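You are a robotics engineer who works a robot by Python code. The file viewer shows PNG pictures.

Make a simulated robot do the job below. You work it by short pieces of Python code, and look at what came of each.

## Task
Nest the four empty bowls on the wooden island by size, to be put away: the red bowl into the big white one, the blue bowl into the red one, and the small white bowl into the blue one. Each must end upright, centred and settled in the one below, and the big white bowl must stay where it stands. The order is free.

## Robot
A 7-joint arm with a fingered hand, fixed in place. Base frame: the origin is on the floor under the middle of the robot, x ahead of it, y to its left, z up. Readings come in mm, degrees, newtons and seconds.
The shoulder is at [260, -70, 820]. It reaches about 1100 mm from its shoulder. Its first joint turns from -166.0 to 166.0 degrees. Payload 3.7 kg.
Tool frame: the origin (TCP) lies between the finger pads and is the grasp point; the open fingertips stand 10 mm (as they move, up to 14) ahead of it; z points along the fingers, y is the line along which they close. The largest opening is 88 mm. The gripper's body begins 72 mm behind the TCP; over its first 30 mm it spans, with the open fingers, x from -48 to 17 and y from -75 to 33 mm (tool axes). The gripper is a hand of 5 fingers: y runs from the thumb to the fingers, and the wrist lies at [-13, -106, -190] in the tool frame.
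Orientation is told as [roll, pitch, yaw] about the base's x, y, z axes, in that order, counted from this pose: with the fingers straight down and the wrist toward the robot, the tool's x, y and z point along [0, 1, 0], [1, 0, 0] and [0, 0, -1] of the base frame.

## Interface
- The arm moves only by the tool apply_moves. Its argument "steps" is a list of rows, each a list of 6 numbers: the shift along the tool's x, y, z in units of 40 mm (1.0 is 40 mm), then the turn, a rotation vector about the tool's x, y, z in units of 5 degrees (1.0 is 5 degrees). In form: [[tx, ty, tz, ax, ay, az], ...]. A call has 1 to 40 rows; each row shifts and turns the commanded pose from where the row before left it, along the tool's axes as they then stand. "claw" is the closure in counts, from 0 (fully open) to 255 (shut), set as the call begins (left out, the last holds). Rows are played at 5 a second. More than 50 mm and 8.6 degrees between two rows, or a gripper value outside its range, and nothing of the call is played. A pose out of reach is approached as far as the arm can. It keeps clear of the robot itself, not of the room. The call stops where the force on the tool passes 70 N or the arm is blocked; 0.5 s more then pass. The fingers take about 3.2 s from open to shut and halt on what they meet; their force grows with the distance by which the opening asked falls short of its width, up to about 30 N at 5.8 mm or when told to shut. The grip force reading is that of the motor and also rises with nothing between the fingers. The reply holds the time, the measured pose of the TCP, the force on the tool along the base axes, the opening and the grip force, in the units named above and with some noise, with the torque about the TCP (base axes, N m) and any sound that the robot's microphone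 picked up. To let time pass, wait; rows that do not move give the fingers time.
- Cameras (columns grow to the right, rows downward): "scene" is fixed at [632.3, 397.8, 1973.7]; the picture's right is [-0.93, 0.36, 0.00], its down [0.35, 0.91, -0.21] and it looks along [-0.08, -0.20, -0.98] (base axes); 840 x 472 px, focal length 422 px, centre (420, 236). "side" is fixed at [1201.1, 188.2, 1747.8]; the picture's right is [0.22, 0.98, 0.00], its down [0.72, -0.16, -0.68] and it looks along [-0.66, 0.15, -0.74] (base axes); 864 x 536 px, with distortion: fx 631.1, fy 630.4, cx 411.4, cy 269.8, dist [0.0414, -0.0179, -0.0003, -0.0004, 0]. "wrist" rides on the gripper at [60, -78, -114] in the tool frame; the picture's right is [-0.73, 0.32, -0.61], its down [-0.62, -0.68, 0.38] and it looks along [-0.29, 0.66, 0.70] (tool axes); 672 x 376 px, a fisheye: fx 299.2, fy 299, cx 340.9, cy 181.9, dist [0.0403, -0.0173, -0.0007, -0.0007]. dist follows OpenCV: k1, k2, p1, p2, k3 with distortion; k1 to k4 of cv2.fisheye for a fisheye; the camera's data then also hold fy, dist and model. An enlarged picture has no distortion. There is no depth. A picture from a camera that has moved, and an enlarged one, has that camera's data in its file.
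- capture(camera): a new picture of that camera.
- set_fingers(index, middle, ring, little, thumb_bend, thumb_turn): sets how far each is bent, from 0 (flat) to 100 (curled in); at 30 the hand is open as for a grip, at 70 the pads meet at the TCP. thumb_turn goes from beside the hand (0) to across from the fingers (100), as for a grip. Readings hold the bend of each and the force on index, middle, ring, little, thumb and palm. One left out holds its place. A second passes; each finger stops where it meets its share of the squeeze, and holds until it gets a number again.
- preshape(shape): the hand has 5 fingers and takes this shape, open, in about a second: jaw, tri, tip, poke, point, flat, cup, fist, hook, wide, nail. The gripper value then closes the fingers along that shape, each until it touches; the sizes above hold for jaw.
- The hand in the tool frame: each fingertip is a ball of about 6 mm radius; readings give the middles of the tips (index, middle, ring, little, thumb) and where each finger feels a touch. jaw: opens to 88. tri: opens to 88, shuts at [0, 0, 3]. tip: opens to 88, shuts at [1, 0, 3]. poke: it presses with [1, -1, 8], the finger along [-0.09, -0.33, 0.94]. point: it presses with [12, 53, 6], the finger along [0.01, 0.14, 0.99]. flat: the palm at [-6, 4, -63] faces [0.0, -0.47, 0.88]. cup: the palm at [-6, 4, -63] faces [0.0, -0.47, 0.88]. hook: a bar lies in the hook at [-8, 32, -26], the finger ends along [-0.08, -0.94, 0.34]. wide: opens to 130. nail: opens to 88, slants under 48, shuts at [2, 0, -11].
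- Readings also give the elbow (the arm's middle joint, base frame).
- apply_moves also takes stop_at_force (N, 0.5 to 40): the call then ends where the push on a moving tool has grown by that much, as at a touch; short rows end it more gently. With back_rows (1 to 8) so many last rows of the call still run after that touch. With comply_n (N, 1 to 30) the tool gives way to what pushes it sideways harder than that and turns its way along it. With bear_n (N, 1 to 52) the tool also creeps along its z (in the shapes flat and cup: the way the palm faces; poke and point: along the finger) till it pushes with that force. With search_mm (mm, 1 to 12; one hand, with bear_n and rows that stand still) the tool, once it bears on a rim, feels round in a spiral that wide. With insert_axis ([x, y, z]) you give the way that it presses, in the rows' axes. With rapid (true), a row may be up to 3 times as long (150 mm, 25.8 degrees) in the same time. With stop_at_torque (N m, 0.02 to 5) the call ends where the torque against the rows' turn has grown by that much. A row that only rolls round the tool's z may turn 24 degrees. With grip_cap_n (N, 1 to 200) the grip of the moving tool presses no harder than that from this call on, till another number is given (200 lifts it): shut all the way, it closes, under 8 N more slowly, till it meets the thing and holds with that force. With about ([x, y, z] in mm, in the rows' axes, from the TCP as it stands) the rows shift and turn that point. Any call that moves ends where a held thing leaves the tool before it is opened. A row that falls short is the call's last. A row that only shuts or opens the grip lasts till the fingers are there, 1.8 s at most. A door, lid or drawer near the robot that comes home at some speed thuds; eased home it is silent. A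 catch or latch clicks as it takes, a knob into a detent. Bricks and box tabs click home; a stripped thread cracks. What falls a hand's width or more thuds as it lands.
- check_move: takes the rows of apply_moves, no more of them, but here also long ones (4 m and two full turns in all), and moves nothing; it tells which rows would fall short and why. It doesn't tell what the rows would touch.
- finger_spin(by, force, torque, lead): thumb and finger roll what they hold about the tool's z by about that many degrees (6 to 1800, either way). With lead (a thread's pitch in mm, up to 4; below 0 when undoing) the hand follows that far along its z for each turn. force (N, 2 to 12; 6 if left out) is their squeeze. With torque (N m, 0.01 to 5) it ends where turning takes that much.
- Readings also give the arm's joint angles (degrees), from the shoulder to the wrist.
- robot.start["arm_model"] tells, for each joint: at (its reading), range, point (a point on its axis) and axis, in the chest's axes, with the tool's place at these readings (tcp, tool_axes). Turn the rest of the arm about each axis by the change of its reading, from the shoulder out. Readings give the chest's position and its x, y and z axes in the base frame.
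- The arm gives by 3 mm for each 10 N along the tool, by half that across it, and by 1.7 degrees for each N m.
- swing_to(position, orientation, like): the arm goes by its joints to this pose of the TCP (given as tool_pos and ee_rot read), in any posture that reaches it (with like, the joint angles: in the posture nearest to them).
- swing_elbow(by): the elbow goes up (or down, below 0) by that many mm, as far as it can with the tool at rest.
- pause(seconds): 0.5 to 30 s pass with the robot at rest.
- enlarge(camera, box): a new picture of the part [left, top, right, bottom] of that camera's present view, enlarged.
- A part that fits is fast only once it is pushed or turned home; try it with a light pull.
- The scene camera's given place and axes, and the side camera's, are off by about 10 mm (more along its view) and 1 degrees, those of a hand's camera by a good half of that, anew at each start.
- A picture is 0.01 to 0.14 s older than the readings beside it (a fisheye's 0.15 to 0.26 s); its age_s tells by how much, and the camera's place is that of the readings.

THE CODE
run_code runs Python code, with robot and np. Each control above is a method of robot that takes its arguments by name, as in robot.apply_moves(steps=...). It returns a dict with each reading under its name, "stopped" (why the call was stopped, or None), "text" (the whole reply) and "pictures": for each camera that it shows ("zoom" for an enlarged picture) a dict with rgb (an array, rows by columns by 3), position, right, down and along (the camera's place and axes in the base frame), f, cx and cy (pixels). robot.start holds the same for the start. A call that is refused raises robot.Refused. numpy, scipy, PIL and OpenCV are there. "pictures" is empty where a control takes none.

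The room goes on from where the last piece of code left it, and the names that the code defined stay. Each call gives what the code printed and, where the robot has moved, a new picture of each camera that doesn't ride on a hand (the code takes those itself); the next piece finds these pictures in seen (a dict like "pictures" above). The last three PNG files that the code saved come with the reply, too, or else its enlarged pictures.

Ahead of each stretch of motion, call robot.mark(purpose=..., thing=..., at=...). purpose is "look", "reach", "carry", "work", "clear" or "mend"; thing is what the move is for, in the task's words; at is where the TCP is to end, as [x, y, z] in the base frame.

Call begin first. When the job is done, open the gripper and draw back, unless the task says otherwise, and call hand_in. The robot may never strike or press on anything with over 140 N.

Request:
begin()

```text
The code runs in /workdir/runs/start0.
clock: 0.0
tool_pos: [500.6, -69.4, 1301.4]
ee_rot: [-0.1, 0.0, 0.0]
wrist_force: [0.3, -0.6, -0.6]
torque: [0.01, 0.01, 0.02]
gripper_width: 88.0
grasp_force: 0.0
shape: jaw
bend: [30.0, 30.0, 30.0, 30.0, 30.0, 97.0]
finger forces: [0.0, 0.0, 0.0, 0.0, 0.0, 0.1]
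fingertips: [[5.9, 48.7, 2.2], [-9.2, 49.9, 2.3], [-23.2, 50.9, -0.5], [-36.1, 47.9, -15.9], [-0.1, -49.1, 0.5]]
joint angles: [-0.8, -30.2, -1.6, 89.3, -0.3, 83.8, -1.0]
elbow: [62.3, -73.2, 1243.9]
chest position: [260.6, 0.0, 819.4]
chest axes: [[1.0, 0.0002, -0.0006], [-0.0002, 1.0, 0.0003], [0.0006, -0.0003, 1.0]]
at 0 s; pictures: scene, side
```

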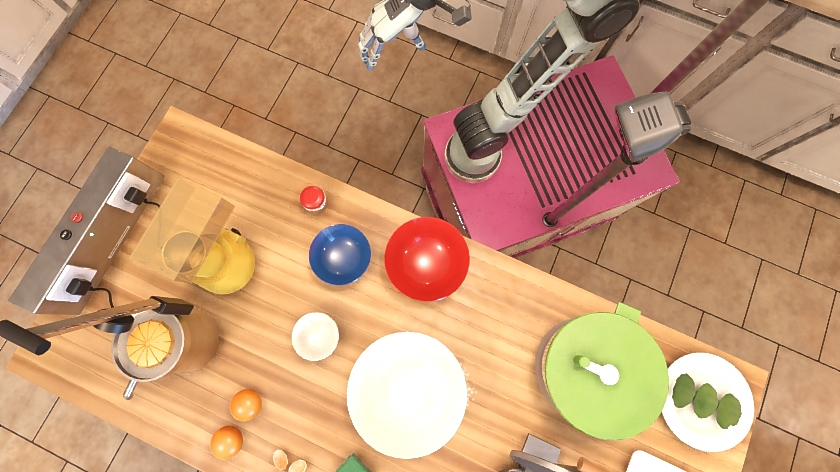

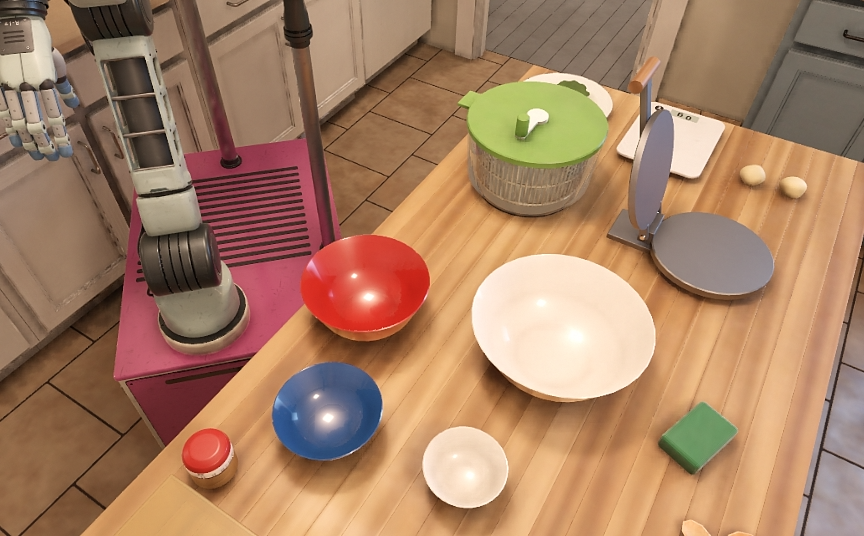

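```python
import numpy as np, cv2
from PIL import Image
print(robot.start.keys())
for k,v in robot.start['pictures'].items():
    print(k,{a:b for a,b in v.items() if a!='rgb'})
print(robot.start['arm_model'])
z1=robot.enlarge(camera='scene',box=[270,170,500,472])
z2=robot.enlarge(camera='side',box=[240,210,680,530])
for z in (z1,z2):
    p=z['pictures']['zoom']; print(p['rgb'].shape,{a:b for a,b in p.items() if a!='rgb'})
```

```text
dict_keys(['stopped', 'text', 'clock', 'tool_pos', 'ee_rot', 'wrist_force', 'torque', 'gripper_width', 'grasp_force', 'shape', 'bend', 'finger forces', 'fingertips', 'joint angles', 'elbow', 'chest position', 'chest axes', 'pictures', 'arm_model'])
scene {'position': array([ 632.3,  397.8, 1973.7]), 'right': array([-0.9333,  0.3591,  0.    ]), 'down': array([ 0.3511,  0.9125, -0.2101]), 'along': array([-0.0754, -0.196 , -0.9777]), 'f': 422.0, 'cx': 420.0, 'cy': 236.0, 'age_s': 0.082}
wrist {'position': array([ 424.3,   -9.5, 1413.7]), 'right': array([ 0.3229, -0.7255,  0.6078]), 'down': array([-0.681 , -0.624 , -0.3832]), 'along': array([ 0.6572, -0.2901, -0.6955]), 'f': 299.2, 'cx': 340.9, 'cy': 181.9, 'fy': 299.0, 'dist': array([ 0.0403, -0.0173, -0.0007, -0.0007]), 'model': 'fisheye', 'age_s': 0.248}
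side {'position': array([1201.1,  188.2, 1747.8]), 'right': array([0.2178, 0.976 , 0.    ]), 'down': array([ 0.7187, -0.1604, -0.6765]), 'along': array([-0.6603,  0.1473, -0.7364]), 'f': 631.1, 'cx': 411.4, 'cy': 269.8, 'fy': 630.4, 'dist': array([ 0.0414, -0.0179, -0.0003, -0.0004,  0.    ]), 'model': 'radial', 'age_s': 0.09}
{'at': [-0.79, -30.2, -1.65, 89.34, -0.27, 83.83, -0.99], 'range': [[-164.0, 164.0], [-84.0, 118.0], [-147.0, 147.0], [2.0, 147.0], [-164.0, 164.0], [-115.0, 115.0], [-172.0, 172.0]], 'point': [[-0.4, -69.8, -159.5], [-0.5, -69.7, 0.5], [-70.9, -70.7, 121.4], [-199.2, -73.5, 424.5], [-107.1, -76.0, 528.4], [134.3, -80.7, 672.7], [176.4, -80.7, 616.8]], 'axis': [[0.0006, -0.0003, -1.0], [-0.0137, 0.9999, -0.0003], [-0.5035, -0.0066, 0.864], [0.0111, 0.9998, 0.0141], [0.8581, -0.0168, 0.5132], [0.0135, 0.9999, 0.0101], [0.6025, 0.0, -0.7981]], 'slides': [False, False, False, False, False, False, False], 'tcp': [240.3, -68.2, 483.0], 'tool_axes': [[-0.0003, 1.0, -0.0003], [1.0, 0.0003, 0.0009], [0.0009, -0.0003, -1.0]]}
(472, 840, 3) {'position': array([ 632.3,  397.8, 1973.7]), 'right': array([-0.9333,  0.3591,  0.    ]), 'down': array([ 0.3511,  0.9125, -0.2101]), 'along': array([-0.0754, -0.196 , -0.9777]), 'f': 659.5, 'cx': 474.7, 'cy': 103.2, 'age_s': 0.082}
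(538, 864, 3) {'position': array([1201.1,  188.2, 1747.8]), 'right': array([0.2178, 0.976 , 0.    ]), 'down': array([ 0.7187, -0.1604, -0.6765]), 'along': array([-0.6603,  0.1473, -0.7364]), 'f': 1064.4, 'cx': 350.9, 'cy': 100.9, 'age_s': 0.09}
at 0 s; pictures: 002_zoom.png, 003_zoom.png
```

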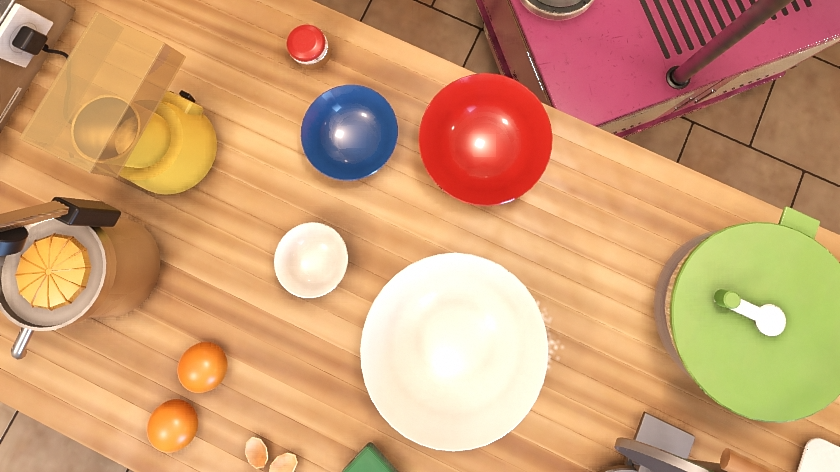

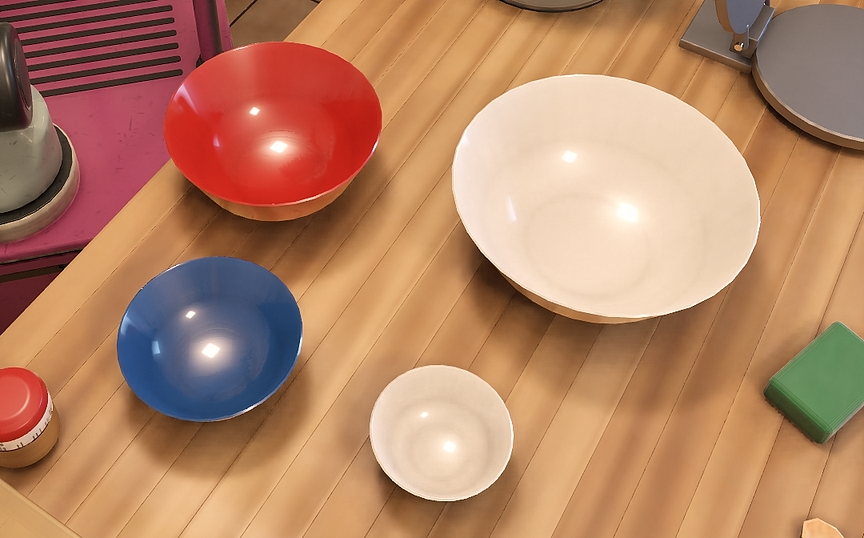

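```python
Z={}
boxes={'scene':{'red':[375,205,480,312],'blue':[300,215,380,295],'small':[282,303,350,370],'big':[337,322,477,467]},
'side':{'red':[290,222,442,352],'blue':[262,350,394,472],'small':[412,416,520,518],'big':[460,243,668,413]}}
for c in boxes:
    for n,b in boxes[c].items():
        Z[c,n]=robot.enlarge(camera=c,box=b)['pictures']['zoom']
def tile(ims):
    return np.vstack([np.hstack(ims[:2]),np.hstack(ims[2:])])
Image.fromarray(tile([Z['scene',n]['rgb'] for n in boxes['scene']])).save('a.png')
Image.fromarray(tile([Z['side',n]['rgb'] for n in boxes['scene']])).save('b.png')
w0=robot.capture(camera='wrist')['pictures']['wrist']
Image.fromarray(w0['rgb']).save('w.png')
```

```text
at 0 s; pictures: a.png, b.png, w.png
```

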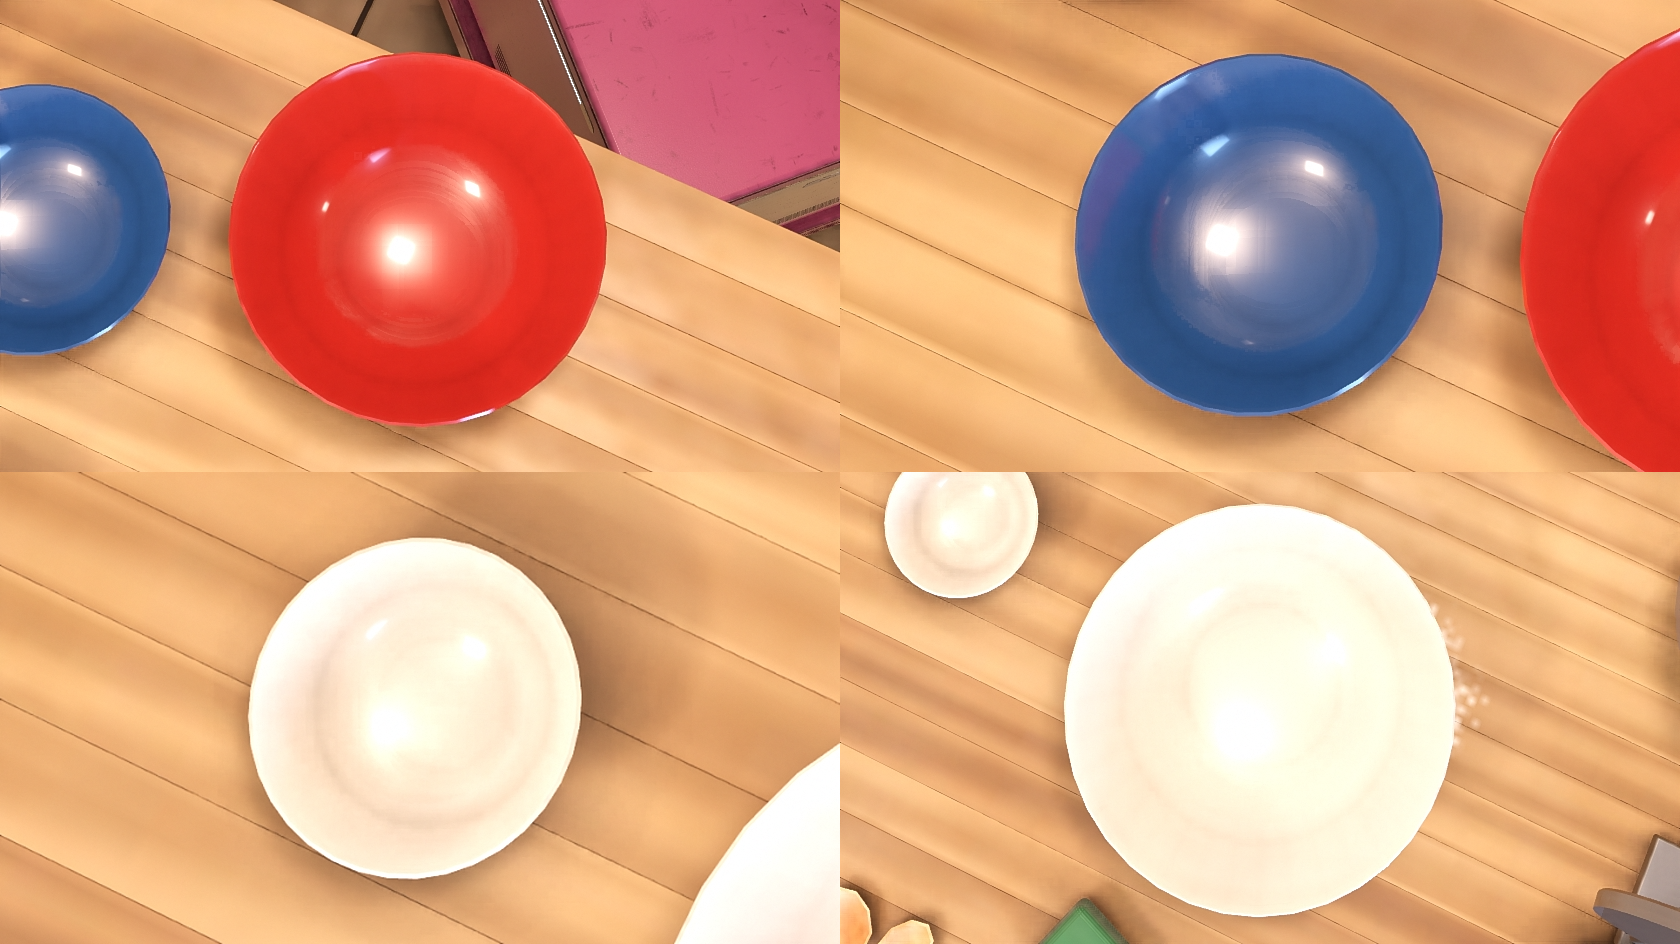

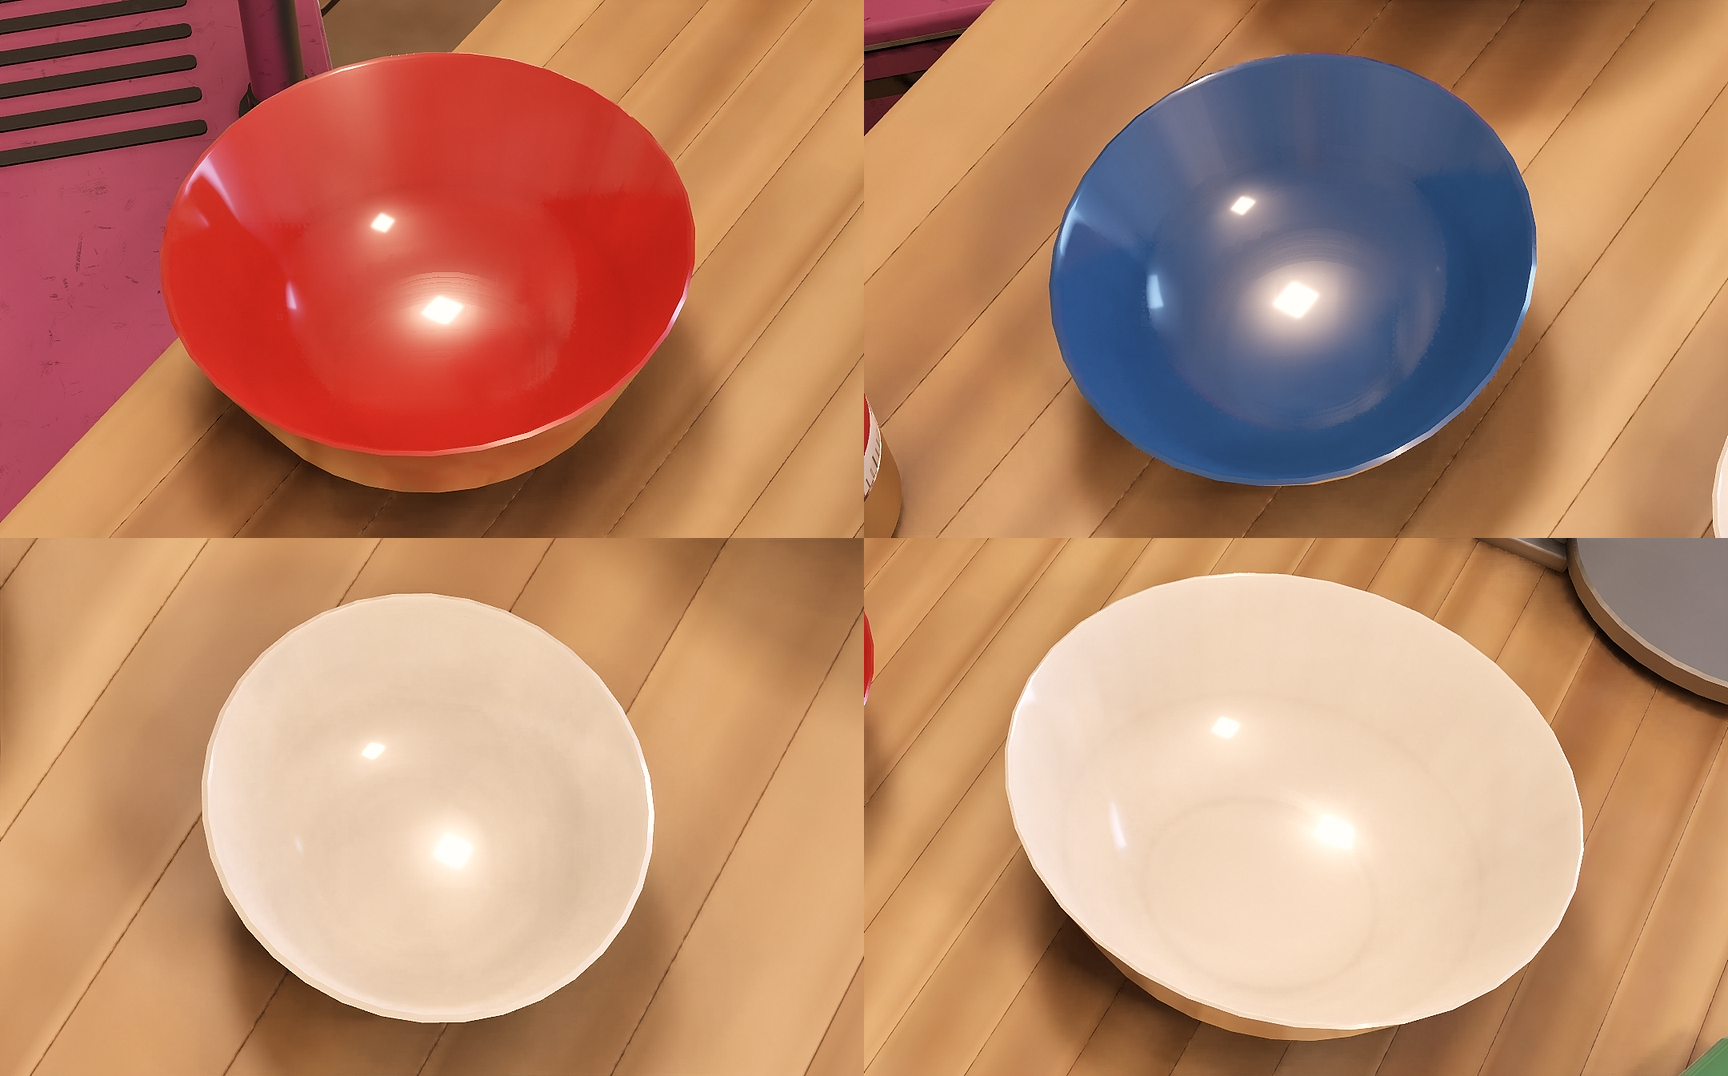

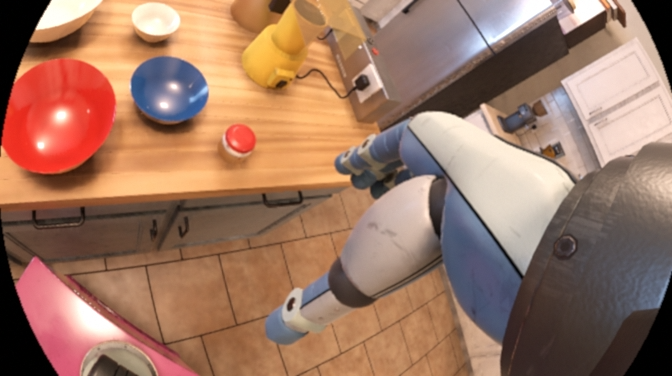

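```python
wb={'red':[0,50,125,180],'blue':[122,48,216,132],'small':[124,0,190,48],'big':[20,0,110,50]}
for n,b in wb.items():
    Z['wrist',n]=robot.enlarge(camera='wrist',box=b)['pictures']['zoom']
    p=Z['wrist',n];print(p['rgb'].shape,{a:b for a,b in p.items() if a!='rgb'})
Image.fromarray(tile([Z['wrist',n]['rgb'] for n in wb])).save('c.png')
```

```text
(672, 672, 3) {'position': array([ 424.3,   -9.5, 1413.7]), 'right': array([ 0.3229, -0.7255,  0.6078]), 'down': array([-0.681 , -0.624 , -0.3832]), 'along': array([ 0.6572, -0.2901, -0.6955]), 'f': 314.4, 'cx': 674.2, 'cy': 674.2, 'age_s': 0.248}
(672, 672, 3) {'position': array([ 424.3,   -9.5, 1413.7]), 'right': array([ 0.3229, -0.7255,  0.6078]), 'down': array([-0.681 , -0.624 , -0.3832]), 'along': array([ 0.6572, -0.2901, -0.6955]), 'f': 1317.1, 'cx': 1256.8, 'cy': 837.5, 'age_s': 0.248}
(672, 672, 3) {'position': array([ 424.3,   -9.5, 1413.7]), 'right': array([ 0.3229, -0.7255,  0.6078]), 'down': array([-0.681 , -0.624 , -0.3832]), 'along': array([ 0.6572, -0.2901, -0.6955]), 'f': 1547.4, 'cx': 1578.9, 'cy': 1401.2, 'age_s': 0.248}
(672, 672, 3) {'position': array([ 424.3,   -9.5, 1413.7]), 'right': array([ 0.3229, -0.7255,  0.6078]), 'down': array([-0.681 , -0.624 , -0.3832]), 'along': array([ 0.6572, -0.2901, -0.6955]), 'f': 432.2, 'cx': 926.7, 'cy': 926.7, 'age_s': 0.248}
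at 0 s; pictures: c.png
```

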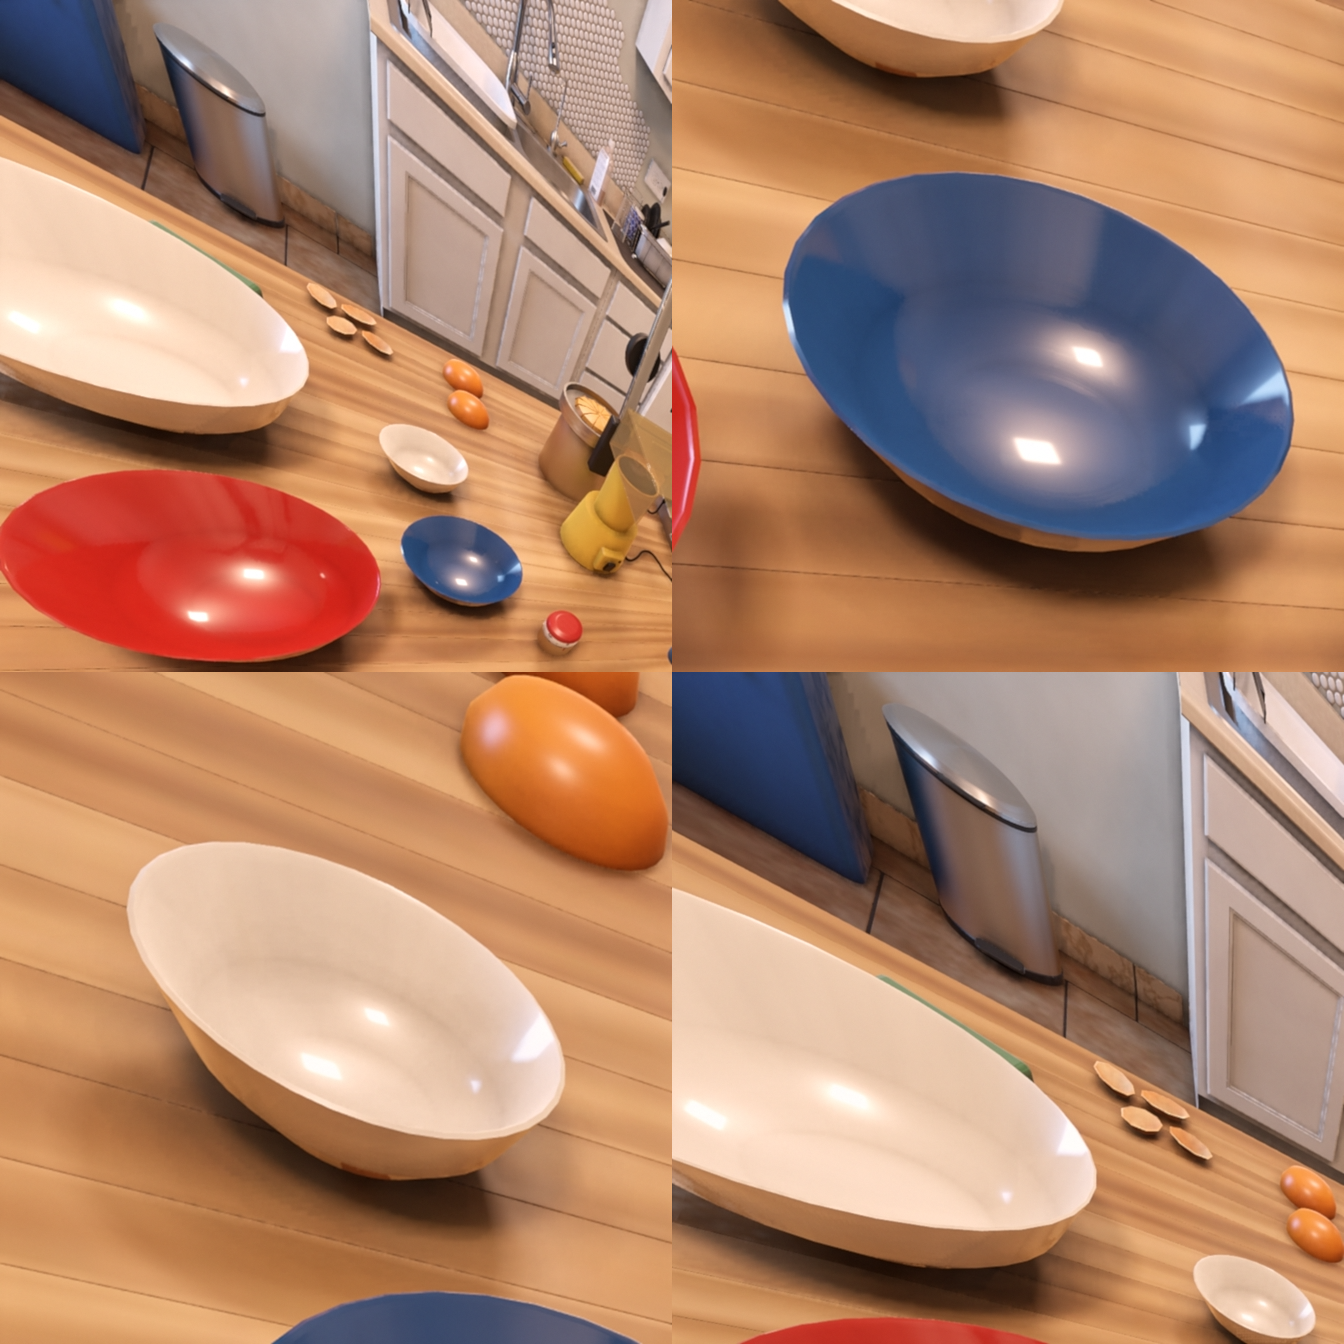

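```python
from scipy.optimize import least_squares
from scipy.spatial.transform import Rotation as Rot
from scipy import ndimage as ndi
def seg(img,n,seed,thr=None):
    f=cv2.GaussianBlur(img,(0,0),0.8).astype(float)+1
    R,G,B=f[...,0],f[...,1],f[...,2]
    if n=='red': m=(G/R<0.45)&(B/R<0.33)&(R>140)&(B/G>0.7)
    elif n=='blue': m=(B/R>0.85)
    else: m=(B/R>(thr or 0.68))&(R>170)
    m=ndi.binary_opening(m,iterations=1)
    m=ndi.binary_fill_holes(m)
    l,_=ndi.label(m); m=l==l[seed[1],seed[0]]
    c=max(cv2.findContours(m.astype(np.uint8),cv2.RETR_EXTERNAL,cv2.CHAIN_APPROX_NONE)[0],key=len)[:,0].astype(float)
    h,w=m.shape
    c=c[(c[:,0]>2)&(c[:,0]<w-3)&(c[:,1]>2)&(c[:,1]<h-3)]
    return c[::max(1,len(c)//100)]
obs={}
vis={}
for (c,n),p in Z.items():
    h,w=p['rgb'].shape[:2]; seed=(w//2,h//2)
    if (c,n)==('wrist','red'): seed=(100,580)
    if (c,n)==('wrist','big'): seed=(150,450)
    obs[c,n]=seg(p['rgb'],n,seed,0.75 if c=='scene' else 0.68)
    im=p['rgb'].copy()
    for q in obs[c,n]: cv2.circle(im,(int(q[0]),int(q[1])),2,(0,255,0),-1)
    vis[c,n]=im
for c,fn in zip(('scene','side','wrist'),'abc'):
    Image.fromarray(tile([vis[c,n] for n in wb])[::1,::1]).resize((1100,800)).save(fn+'.png')
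```

```text
at 0 s; pictures: a.png, b.png, c.png
```

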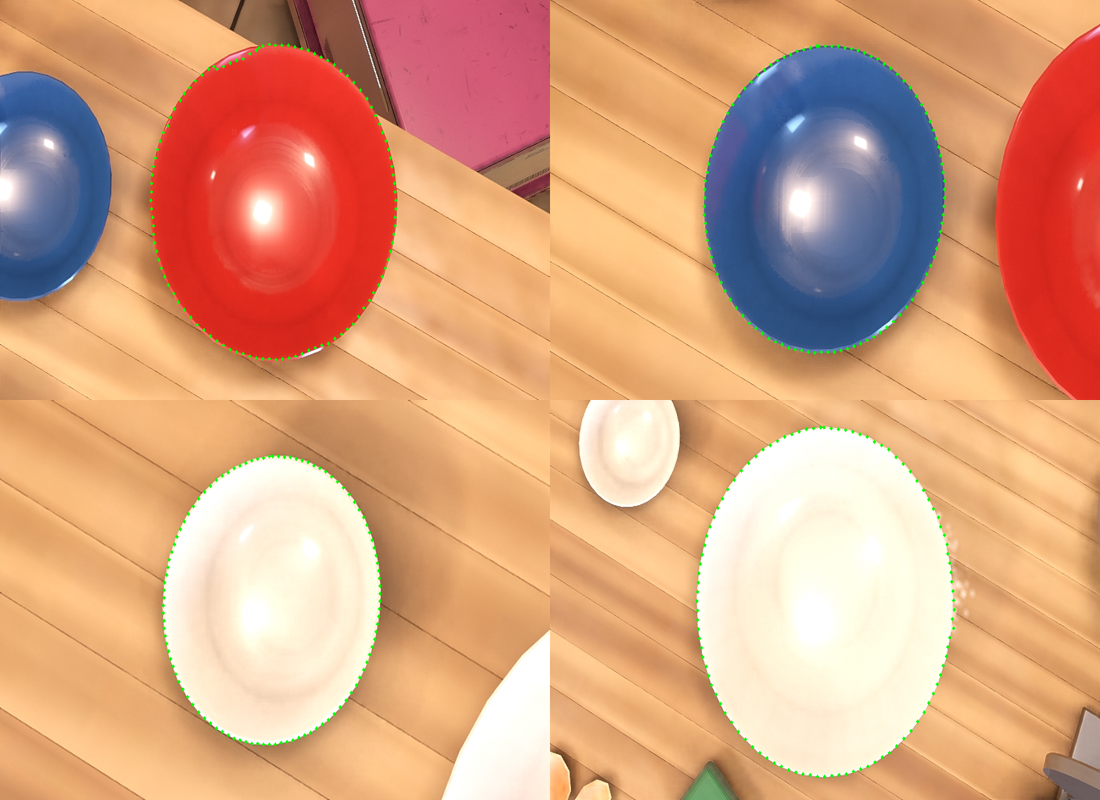

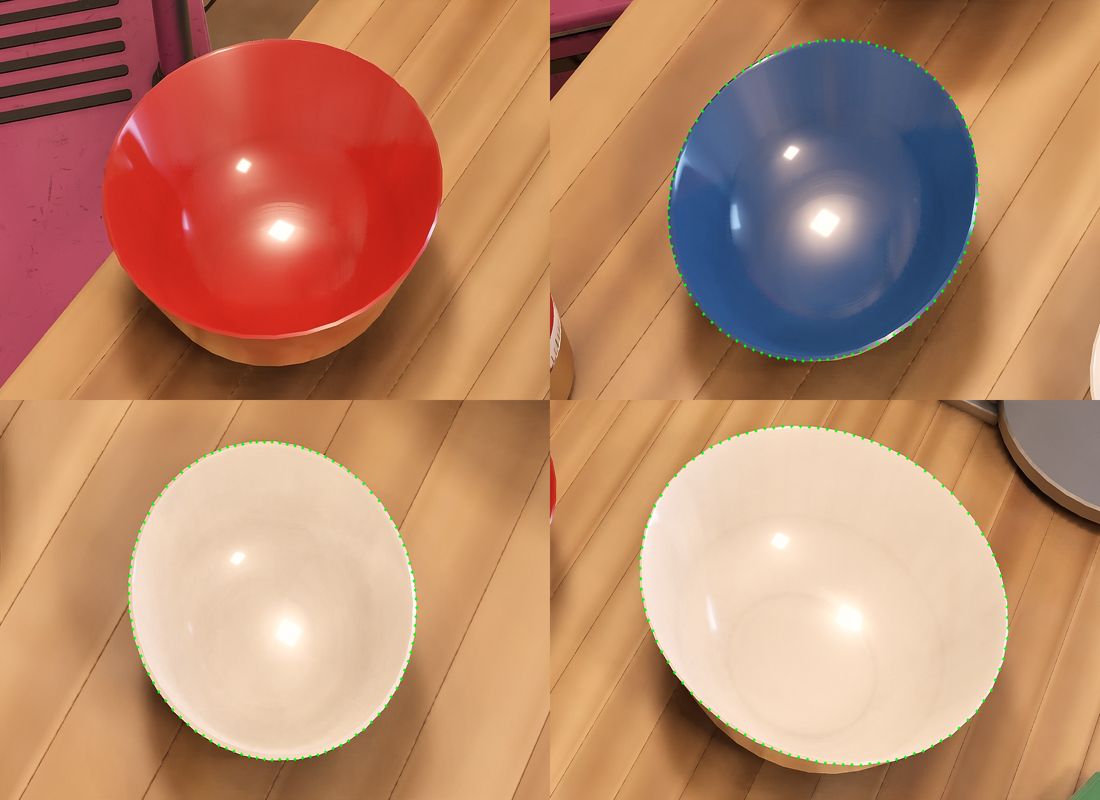

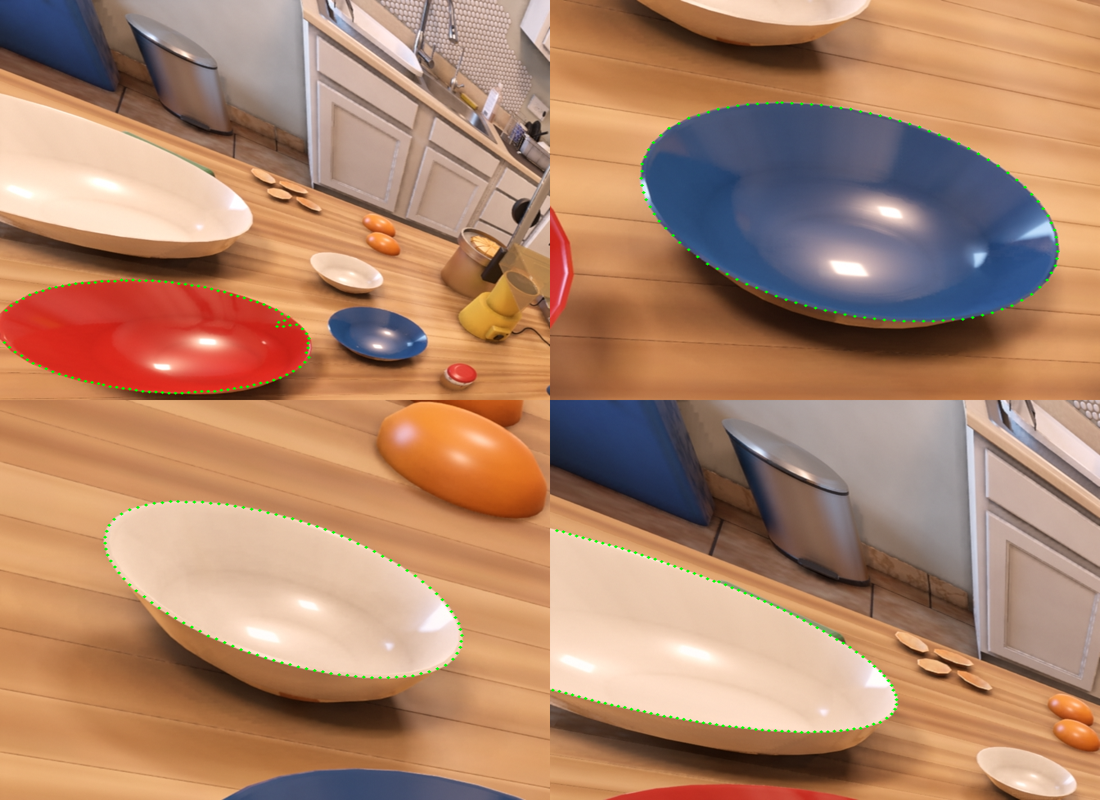

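```python
obs['side','red']=np.array([[162,250],[168,300],[190,352],[260,422],[330,447],[400,454],[470,450],[540,431],[600,399],[650,357],[684,300],[694,240],[680,178],[640,124],[560,73],[500,57],[440,52],[380,57],[300,81],[240,119],[190,177]],float)
H={}
H['scene']=robot.enlarge(camera='scene',box=[345,0,480,80])['pictures']['zoom']
H['side']=robot.enlarge(camera='side',box=[0,60,130,175])['pictures']['zoom']
H['wrist']=robot.enlarge(camera='wrist',box=[230,120,450,360])['pictures']['zoom']
R0=np.array([[0,1,0],[1,0,0],[0,0,-1.]]).T
def Rof(e): return Rot.from_euler('xyz',e,degrees=True).as_matrix()@R0
def eof(R): return Rot.from_matrix(R@R0.T).as_euler('xyz',degrees=True)
def proj(p,X):
    d=np.atleast_2d(X)-p['position']
    return np.c_[p['cx']+p['f']*(d@p['right'])/(d@p['along']),p['cy']+p['f']*(d@p['down'])/(d@p['along'])]
s=robot.start
tips0=np.array([[5,49,2],[-9,50,3],[-23,50,0],[-36,48,-16],[0,-50,1.]])
T=np.array(s['tool_pos'])+tips0@Rof(s['ee_rot']).T
for c,fn in zip(H,'abc'):
    im=H[c]['rgb'].copy()
    q=proj(H[c],T); print(c,q.round(0), H[c]['f']*6/((T-H[c]['position'])@H[c]['along']))
    for a in q: cv2.circle(im,(int(a[0]),int(a[1])),3,(0,255,0),-1)
    Image.fromarray(im).save(fn+'.png')
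```

```text
scene [[172. 375.]
 [154. 339.]
 [137. 295.]
 [122. 223.]
 [470. 256.]] [19.75614031 19.66193281 19.66747319 20.00922128 19.56317268]
side [[444. 466.]
 [385. 480.]
 [318. 478.]
 [233. 426.]
 [474. 240.]] [24.64265241 24.71114074 24.85896853 25.29613434 22.6422927 ]
wrist [[383. 130.]
 [421. 164.]
 [468. 194.]
 [550. 209.]
 [230. 564.]] [24.62081829 23.89531436 23.64279823 24.80794665 38.57679044]
at 0 s; pictures: a.png, b.png, c.png
```

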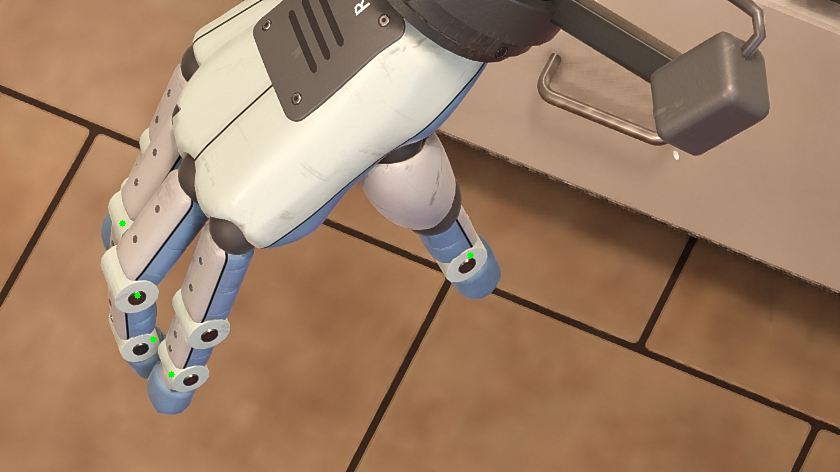

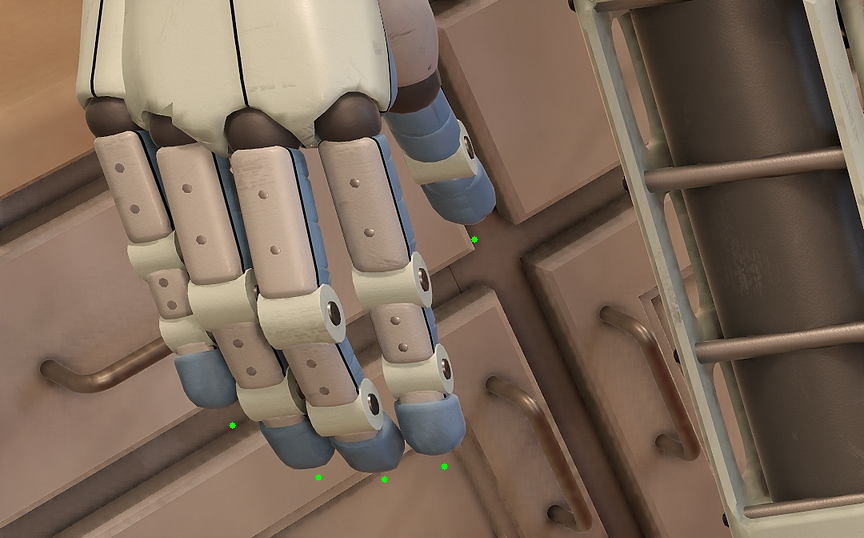

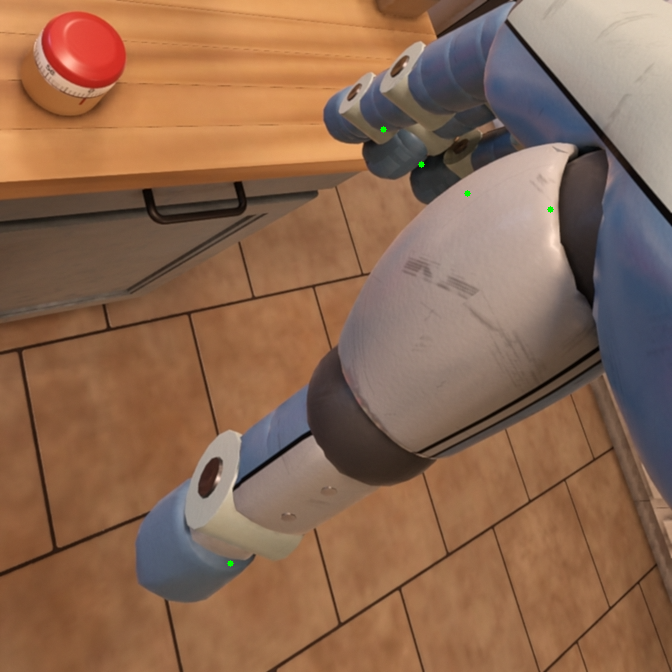

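```python
tipobs={'scene':{0:(170,394),4:(478,279),1:(149,358)},
'side':{0:(433,430),1:(372,446),2:(301,443),3:(211,383),4:(468,201)},
'wrist':{0:(349,117),1:(388,154),2:(435,182),4:(180,560)}}
cams=['scene','side','wrist']; names=['red','blue','small','big']
def corr(p,d):
    A=np.c_[p['right'],p['down'],p['along']]
    A2=A@Rot.from_rotvec(np.radians(d[3:])).as_matrix()
    q=dict(p); q['position']=p['position']+A@d[:3]; q['right'],q['down'],q['along']=A2.T
    return q
def rays(p,uv):
    uv=np.atleast_2d(uv).astype(float)
    d=np.outer((uv[:,0]-p['cx'])/p['f'],p['right'])+np.outer((uv[:,1]-p['cy'])/p['f'],p['down'])+p['along']
    return d/np.linalg.norm(d,axis=1)[:,None]
def onz(p,uv,z):
    d=rays(p,uv); return p['position']+d*((z-p['position'][2])/d[:,2])[:,None]
OB=[(c,n,Z[c,n],obs[c,n]) for (c,n) in obs]
TO=[(c,H[c],T[i],np.array(uv,float)) for c in tipobs for i,uv in tipobs[c].items()]
def res(x,det=False):
    D={c:x[6*i:6*i+6] for i,c in enumerate(cams)}
    Bw={n:x[18+4*i:22+4*i] for i,n in enumerate(names)}
    r=[]
    for c,n,p,o in OB:
        b=Bw[n]; P=onz(corr(p,D[c]),o,b[2])
        e=np.linalg.norm(P[:,:2]-b[:2],axis=1)-b[3]
        if det: print(c,n,np.median(e).round(2),np.median(abs(e)).round(2))
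        e=np.sign(e)*np.sqrt(np.log1p((e/0.7)**2))*0.7
        r.append(e/0.4*np.sqrt(8/len(e)))
    for c,p,X,uv in TO:
        q=corr(p,D[c]); e=(proj(q,X)[0]-uv)/q['f']*((X-q['position'])@q['along'])
        if det: print(c,e.round(1))
        r.append(e/1.5)
    for c in cams:
        k=0.6 if c=='wrist' else 1
        r.append(D[c]/np.array([6,6,10,.6,.6,.6])/k)
    return np.concatenate(r)
x0=np.r_[np.zeros(18),560,250,950,100,750,160,930,75,860,330,920,55,700,520,970,135]
sol=least_squares(res,x0); x=sol.x
res(x,True)
np.set_printoptions(suppress=True,precision=2,linewidth=150)
print(x[:18].reshape(3,6)); print(x[18:].reshape(4,4))
print(np.sqrt(np.diag(np.linalg.inv(sol.jac.T@sol.jac)))[18:].reshape(4,4))
```

```text
scene red -0.02 0.37
scene blue 0.1 0.12
scene small 0.0 0.08
scene big -0.04 0.22
side red 0.24 0.35
side blue -0.01 0.11
side small 0.07 0.09
side big -0.07 0.22
wrist red -0.61 0.62
wrist blue -0.05 0.14
wrist small -0.07 0.11
wrist big 0.07 0.31
scene [ 0.2 -1.2]
scene [-1.7 -1.5]
scene [ 1.2 -1.2]
side [-0.1 -0.1]
side [-0.1 -0.6]
side [ 0.6 -0.4]
side [1.  1.2]
side [-1.2 -0.8]
wrist [-0.4  0.8]
wrist [-0.6  0.2]
wrist [-0.9  0.6]
wrist [-0.1 -2.5]
[[ 2.15 -7.79  4.14 -0.01  0.12 -0.74]
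 [-3.35 -2.48 16.19 -0.65 -0.2  -0.05]
 [ 7.28  0.7  -1.95 -0.53  0.48 -0.16]]
[[ 554.63  253.53 1010.03   97.83]
 [ 743.37  168.59  980.07   73.76]
 [ 856.95  328.9   970.68   54.06]
 [ 697.59  512.89 1020.6   127.8 ]]
[[1.48 2.12 2.17 0.61]
 [1.87 1.82 2.29 0.46]
 [2.78 2.81 2.42 0.35]
 [2.65 3.72 2.2  0.82]]
at 0 s; pictures: none, as the robot has not moved
```

```python
D={c:x[6*i:6*i+6].copy() for i,c in enumerate(cams)}
B={n:x[18+4*i:22+4*i].copy() for i,n in enumerate(names)}
pa=corr(robot.enlarge(camera='scene',box=[320,270,420,350])['pictures']['zoom'],D['scene'])
pb=corr(robot.enlarge(camera='side',box=[350,320,520,440])['pictures']['zoom'],D['side'])
pc=corr(Z['wrist','blue'],D['wrist'])
def rect(p,xs,ys,z):
    X,Y=np.meshgrid(xs,ys); uv=proj(p,np.c_[X.ravel(),Y.ravel(),np.full(X.size,z)]).astype(np.float32)
    return cv2.remap(p['rgb'],uv[:,0].reshape(X.shape),uv[:,1].reshape(X.shape),cv2.INTER_LINEAR)
xs=np.arange(670,780,.5);ys=np.arange(270,370,.5)
def hp(a):
    a=np.log(a.astype(float).mean(2)+5); a=ndi.gaussian_filter(a,1.5)-ndi.gaussian_filter(a,10); return (a-a.mean())/a.std()
sc=[(z,(hp(rect(pa,xs,ys,z))*hp(rect(pb,xs,ys,z))).mean()) for z in np.arange(890,950,1.)]
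print(sorted(sc,key=lambda t:-t[1])[:6])
zt=max(sc,key=lambda t:t[1])[0]
xs=np.arange(600,850,.5);ys=np.arange(200,450,.5)
Image.fromarray(np.hstack([rect(p,xs,ys,zt) for p in (pa,pb,pc)])).save('a.png')
```

```text
[(np.float64(922.0), np.float64(0.6937392914752116)), (np.float64(921.0), np.float64(0.6896659741791169)), (np.float64(923.0), np.float64(0.665103505159782)), (np.float64(920.0), np.float64(0.6507105625167889)), (np.float64(919.0), np.float64(0.5829630725550954)), (np.float64(924.0), np.float64(0.5810846180478478))]
at 0 s; pictures: a.png
```

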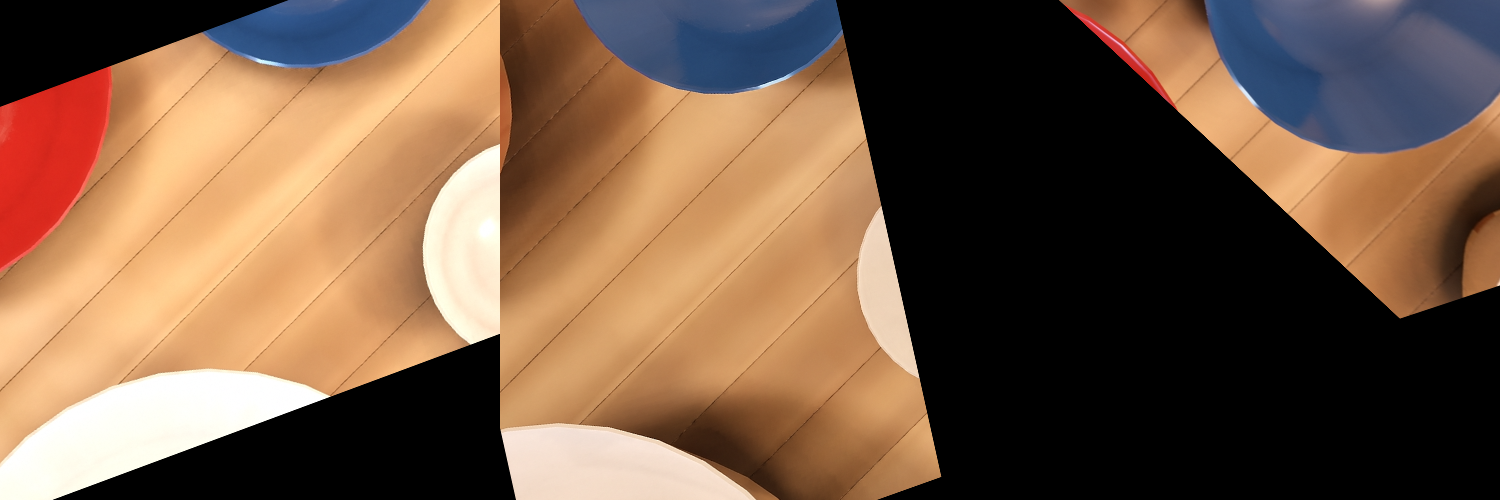

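```python
zt=921.
def ring(p,uv,c):
    f=lambda a:(np.linalg.norm(onz(p,uv,a[0])[:,:2]-c[:2],axis=1)-a[1])
    s=least_squares(f,[950,c[3]*.6]); return s.x,s.fun
C={k:corr(v,D[k[0]]) for k,v in Z.items()}
print(ring(C['side','big'],np.array([[1142,890],[1378,900],[1250,798],[1265,988]])-[864,538],B['big']))
print(ring(C['side','big'],np.array([[1250,697],[1478,870],[1072,820],[1400,745],[1130,727]])-[864,538],B['big']))
# silhouette rays as (r,z) curves
import PIL.ImageDraw as ID
im=Image.new('RGB',(1400,1000),'white');dr=ID.Draw(im)
sil={'red':[('side',np.array([[240,410],[300,458],[350,481],[430,492],[500,481],[560,454],[600,421],[630,381]]))],
'small':[('wrist',np.array([[180,1025],[215,1075],[260,1120],[310,1155],[350,1172],[400,1180],[450,1177],[490,1163],[520,1140]])-[0,672])],
'big':[('side',np.array([[1110,962],[1160,1000],[1220,1026],[1290,1039],[1350,1036]])-[864,538])],
'blue':[('wrist',np.array([[900,478],[960,520],[1020,542],[1080,550],[1130,547]])-[672,0])]}
for k,(n,l) in enumerate(sil.items()):
    ox,oy=(k%2)*700+10,(k//2)*500+470
    for g in range(0,131,10):
        dr.line([ox+g*4.5,oy,ox+g*4.5,oy-450],fill=(220,220,220)); 
        if g<=100: dr.line([ox,oy-g*4.5,ox+585,oy-g*4.5],fill=(220,220,220))
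    dr.text((ox+5,oy-445),n,fill='black')
    for c,uv in l:
        for u in uv:
            zs=np.arange(zt,B[n][2],1.)
            rr=[np.linalg.norm(onz(C[c,n],u,z)[0,:2]-B[n][:2]) for z in zs]
            dr.line([(ox+r*4.5,oy-(z-zt)*4.5) for r,z in zip(rr,zs)],fill='blue')
    a,b=ox+B[n][3]*4.5,oy-(B[n][2]-zt)*4.5; dr.ellipse([a-3,b-3,a+3,b+3],fill='red')
im.save('a.png')
from PIL import ImageOps
a=Z['side','big']['rgb'].astype(float).mean(2); a=ndi.gaussian_filter(a,2)-ndi.gaussian_filter(a,12)
b=Z['side','small']['rgb'].astype(float).mean(2); b=ndi.gaussian_filter(b,2)-ndi.gaussian_filter(b,12)
Image.fromarray(np.clip(128+np.hstack([a,b])*25,0,255).astype(np.uint8)).save('b.png')
```

```text
(array([933.35,  55.89]), array([ 0.35,  1.06, -0.79, -0.63]))
(array([967.5 ,  94.13]), array([-1.64,  1.63, -0.87,  1.48, -0.59]))
at 0 s; pictures: a.png, b.png
```

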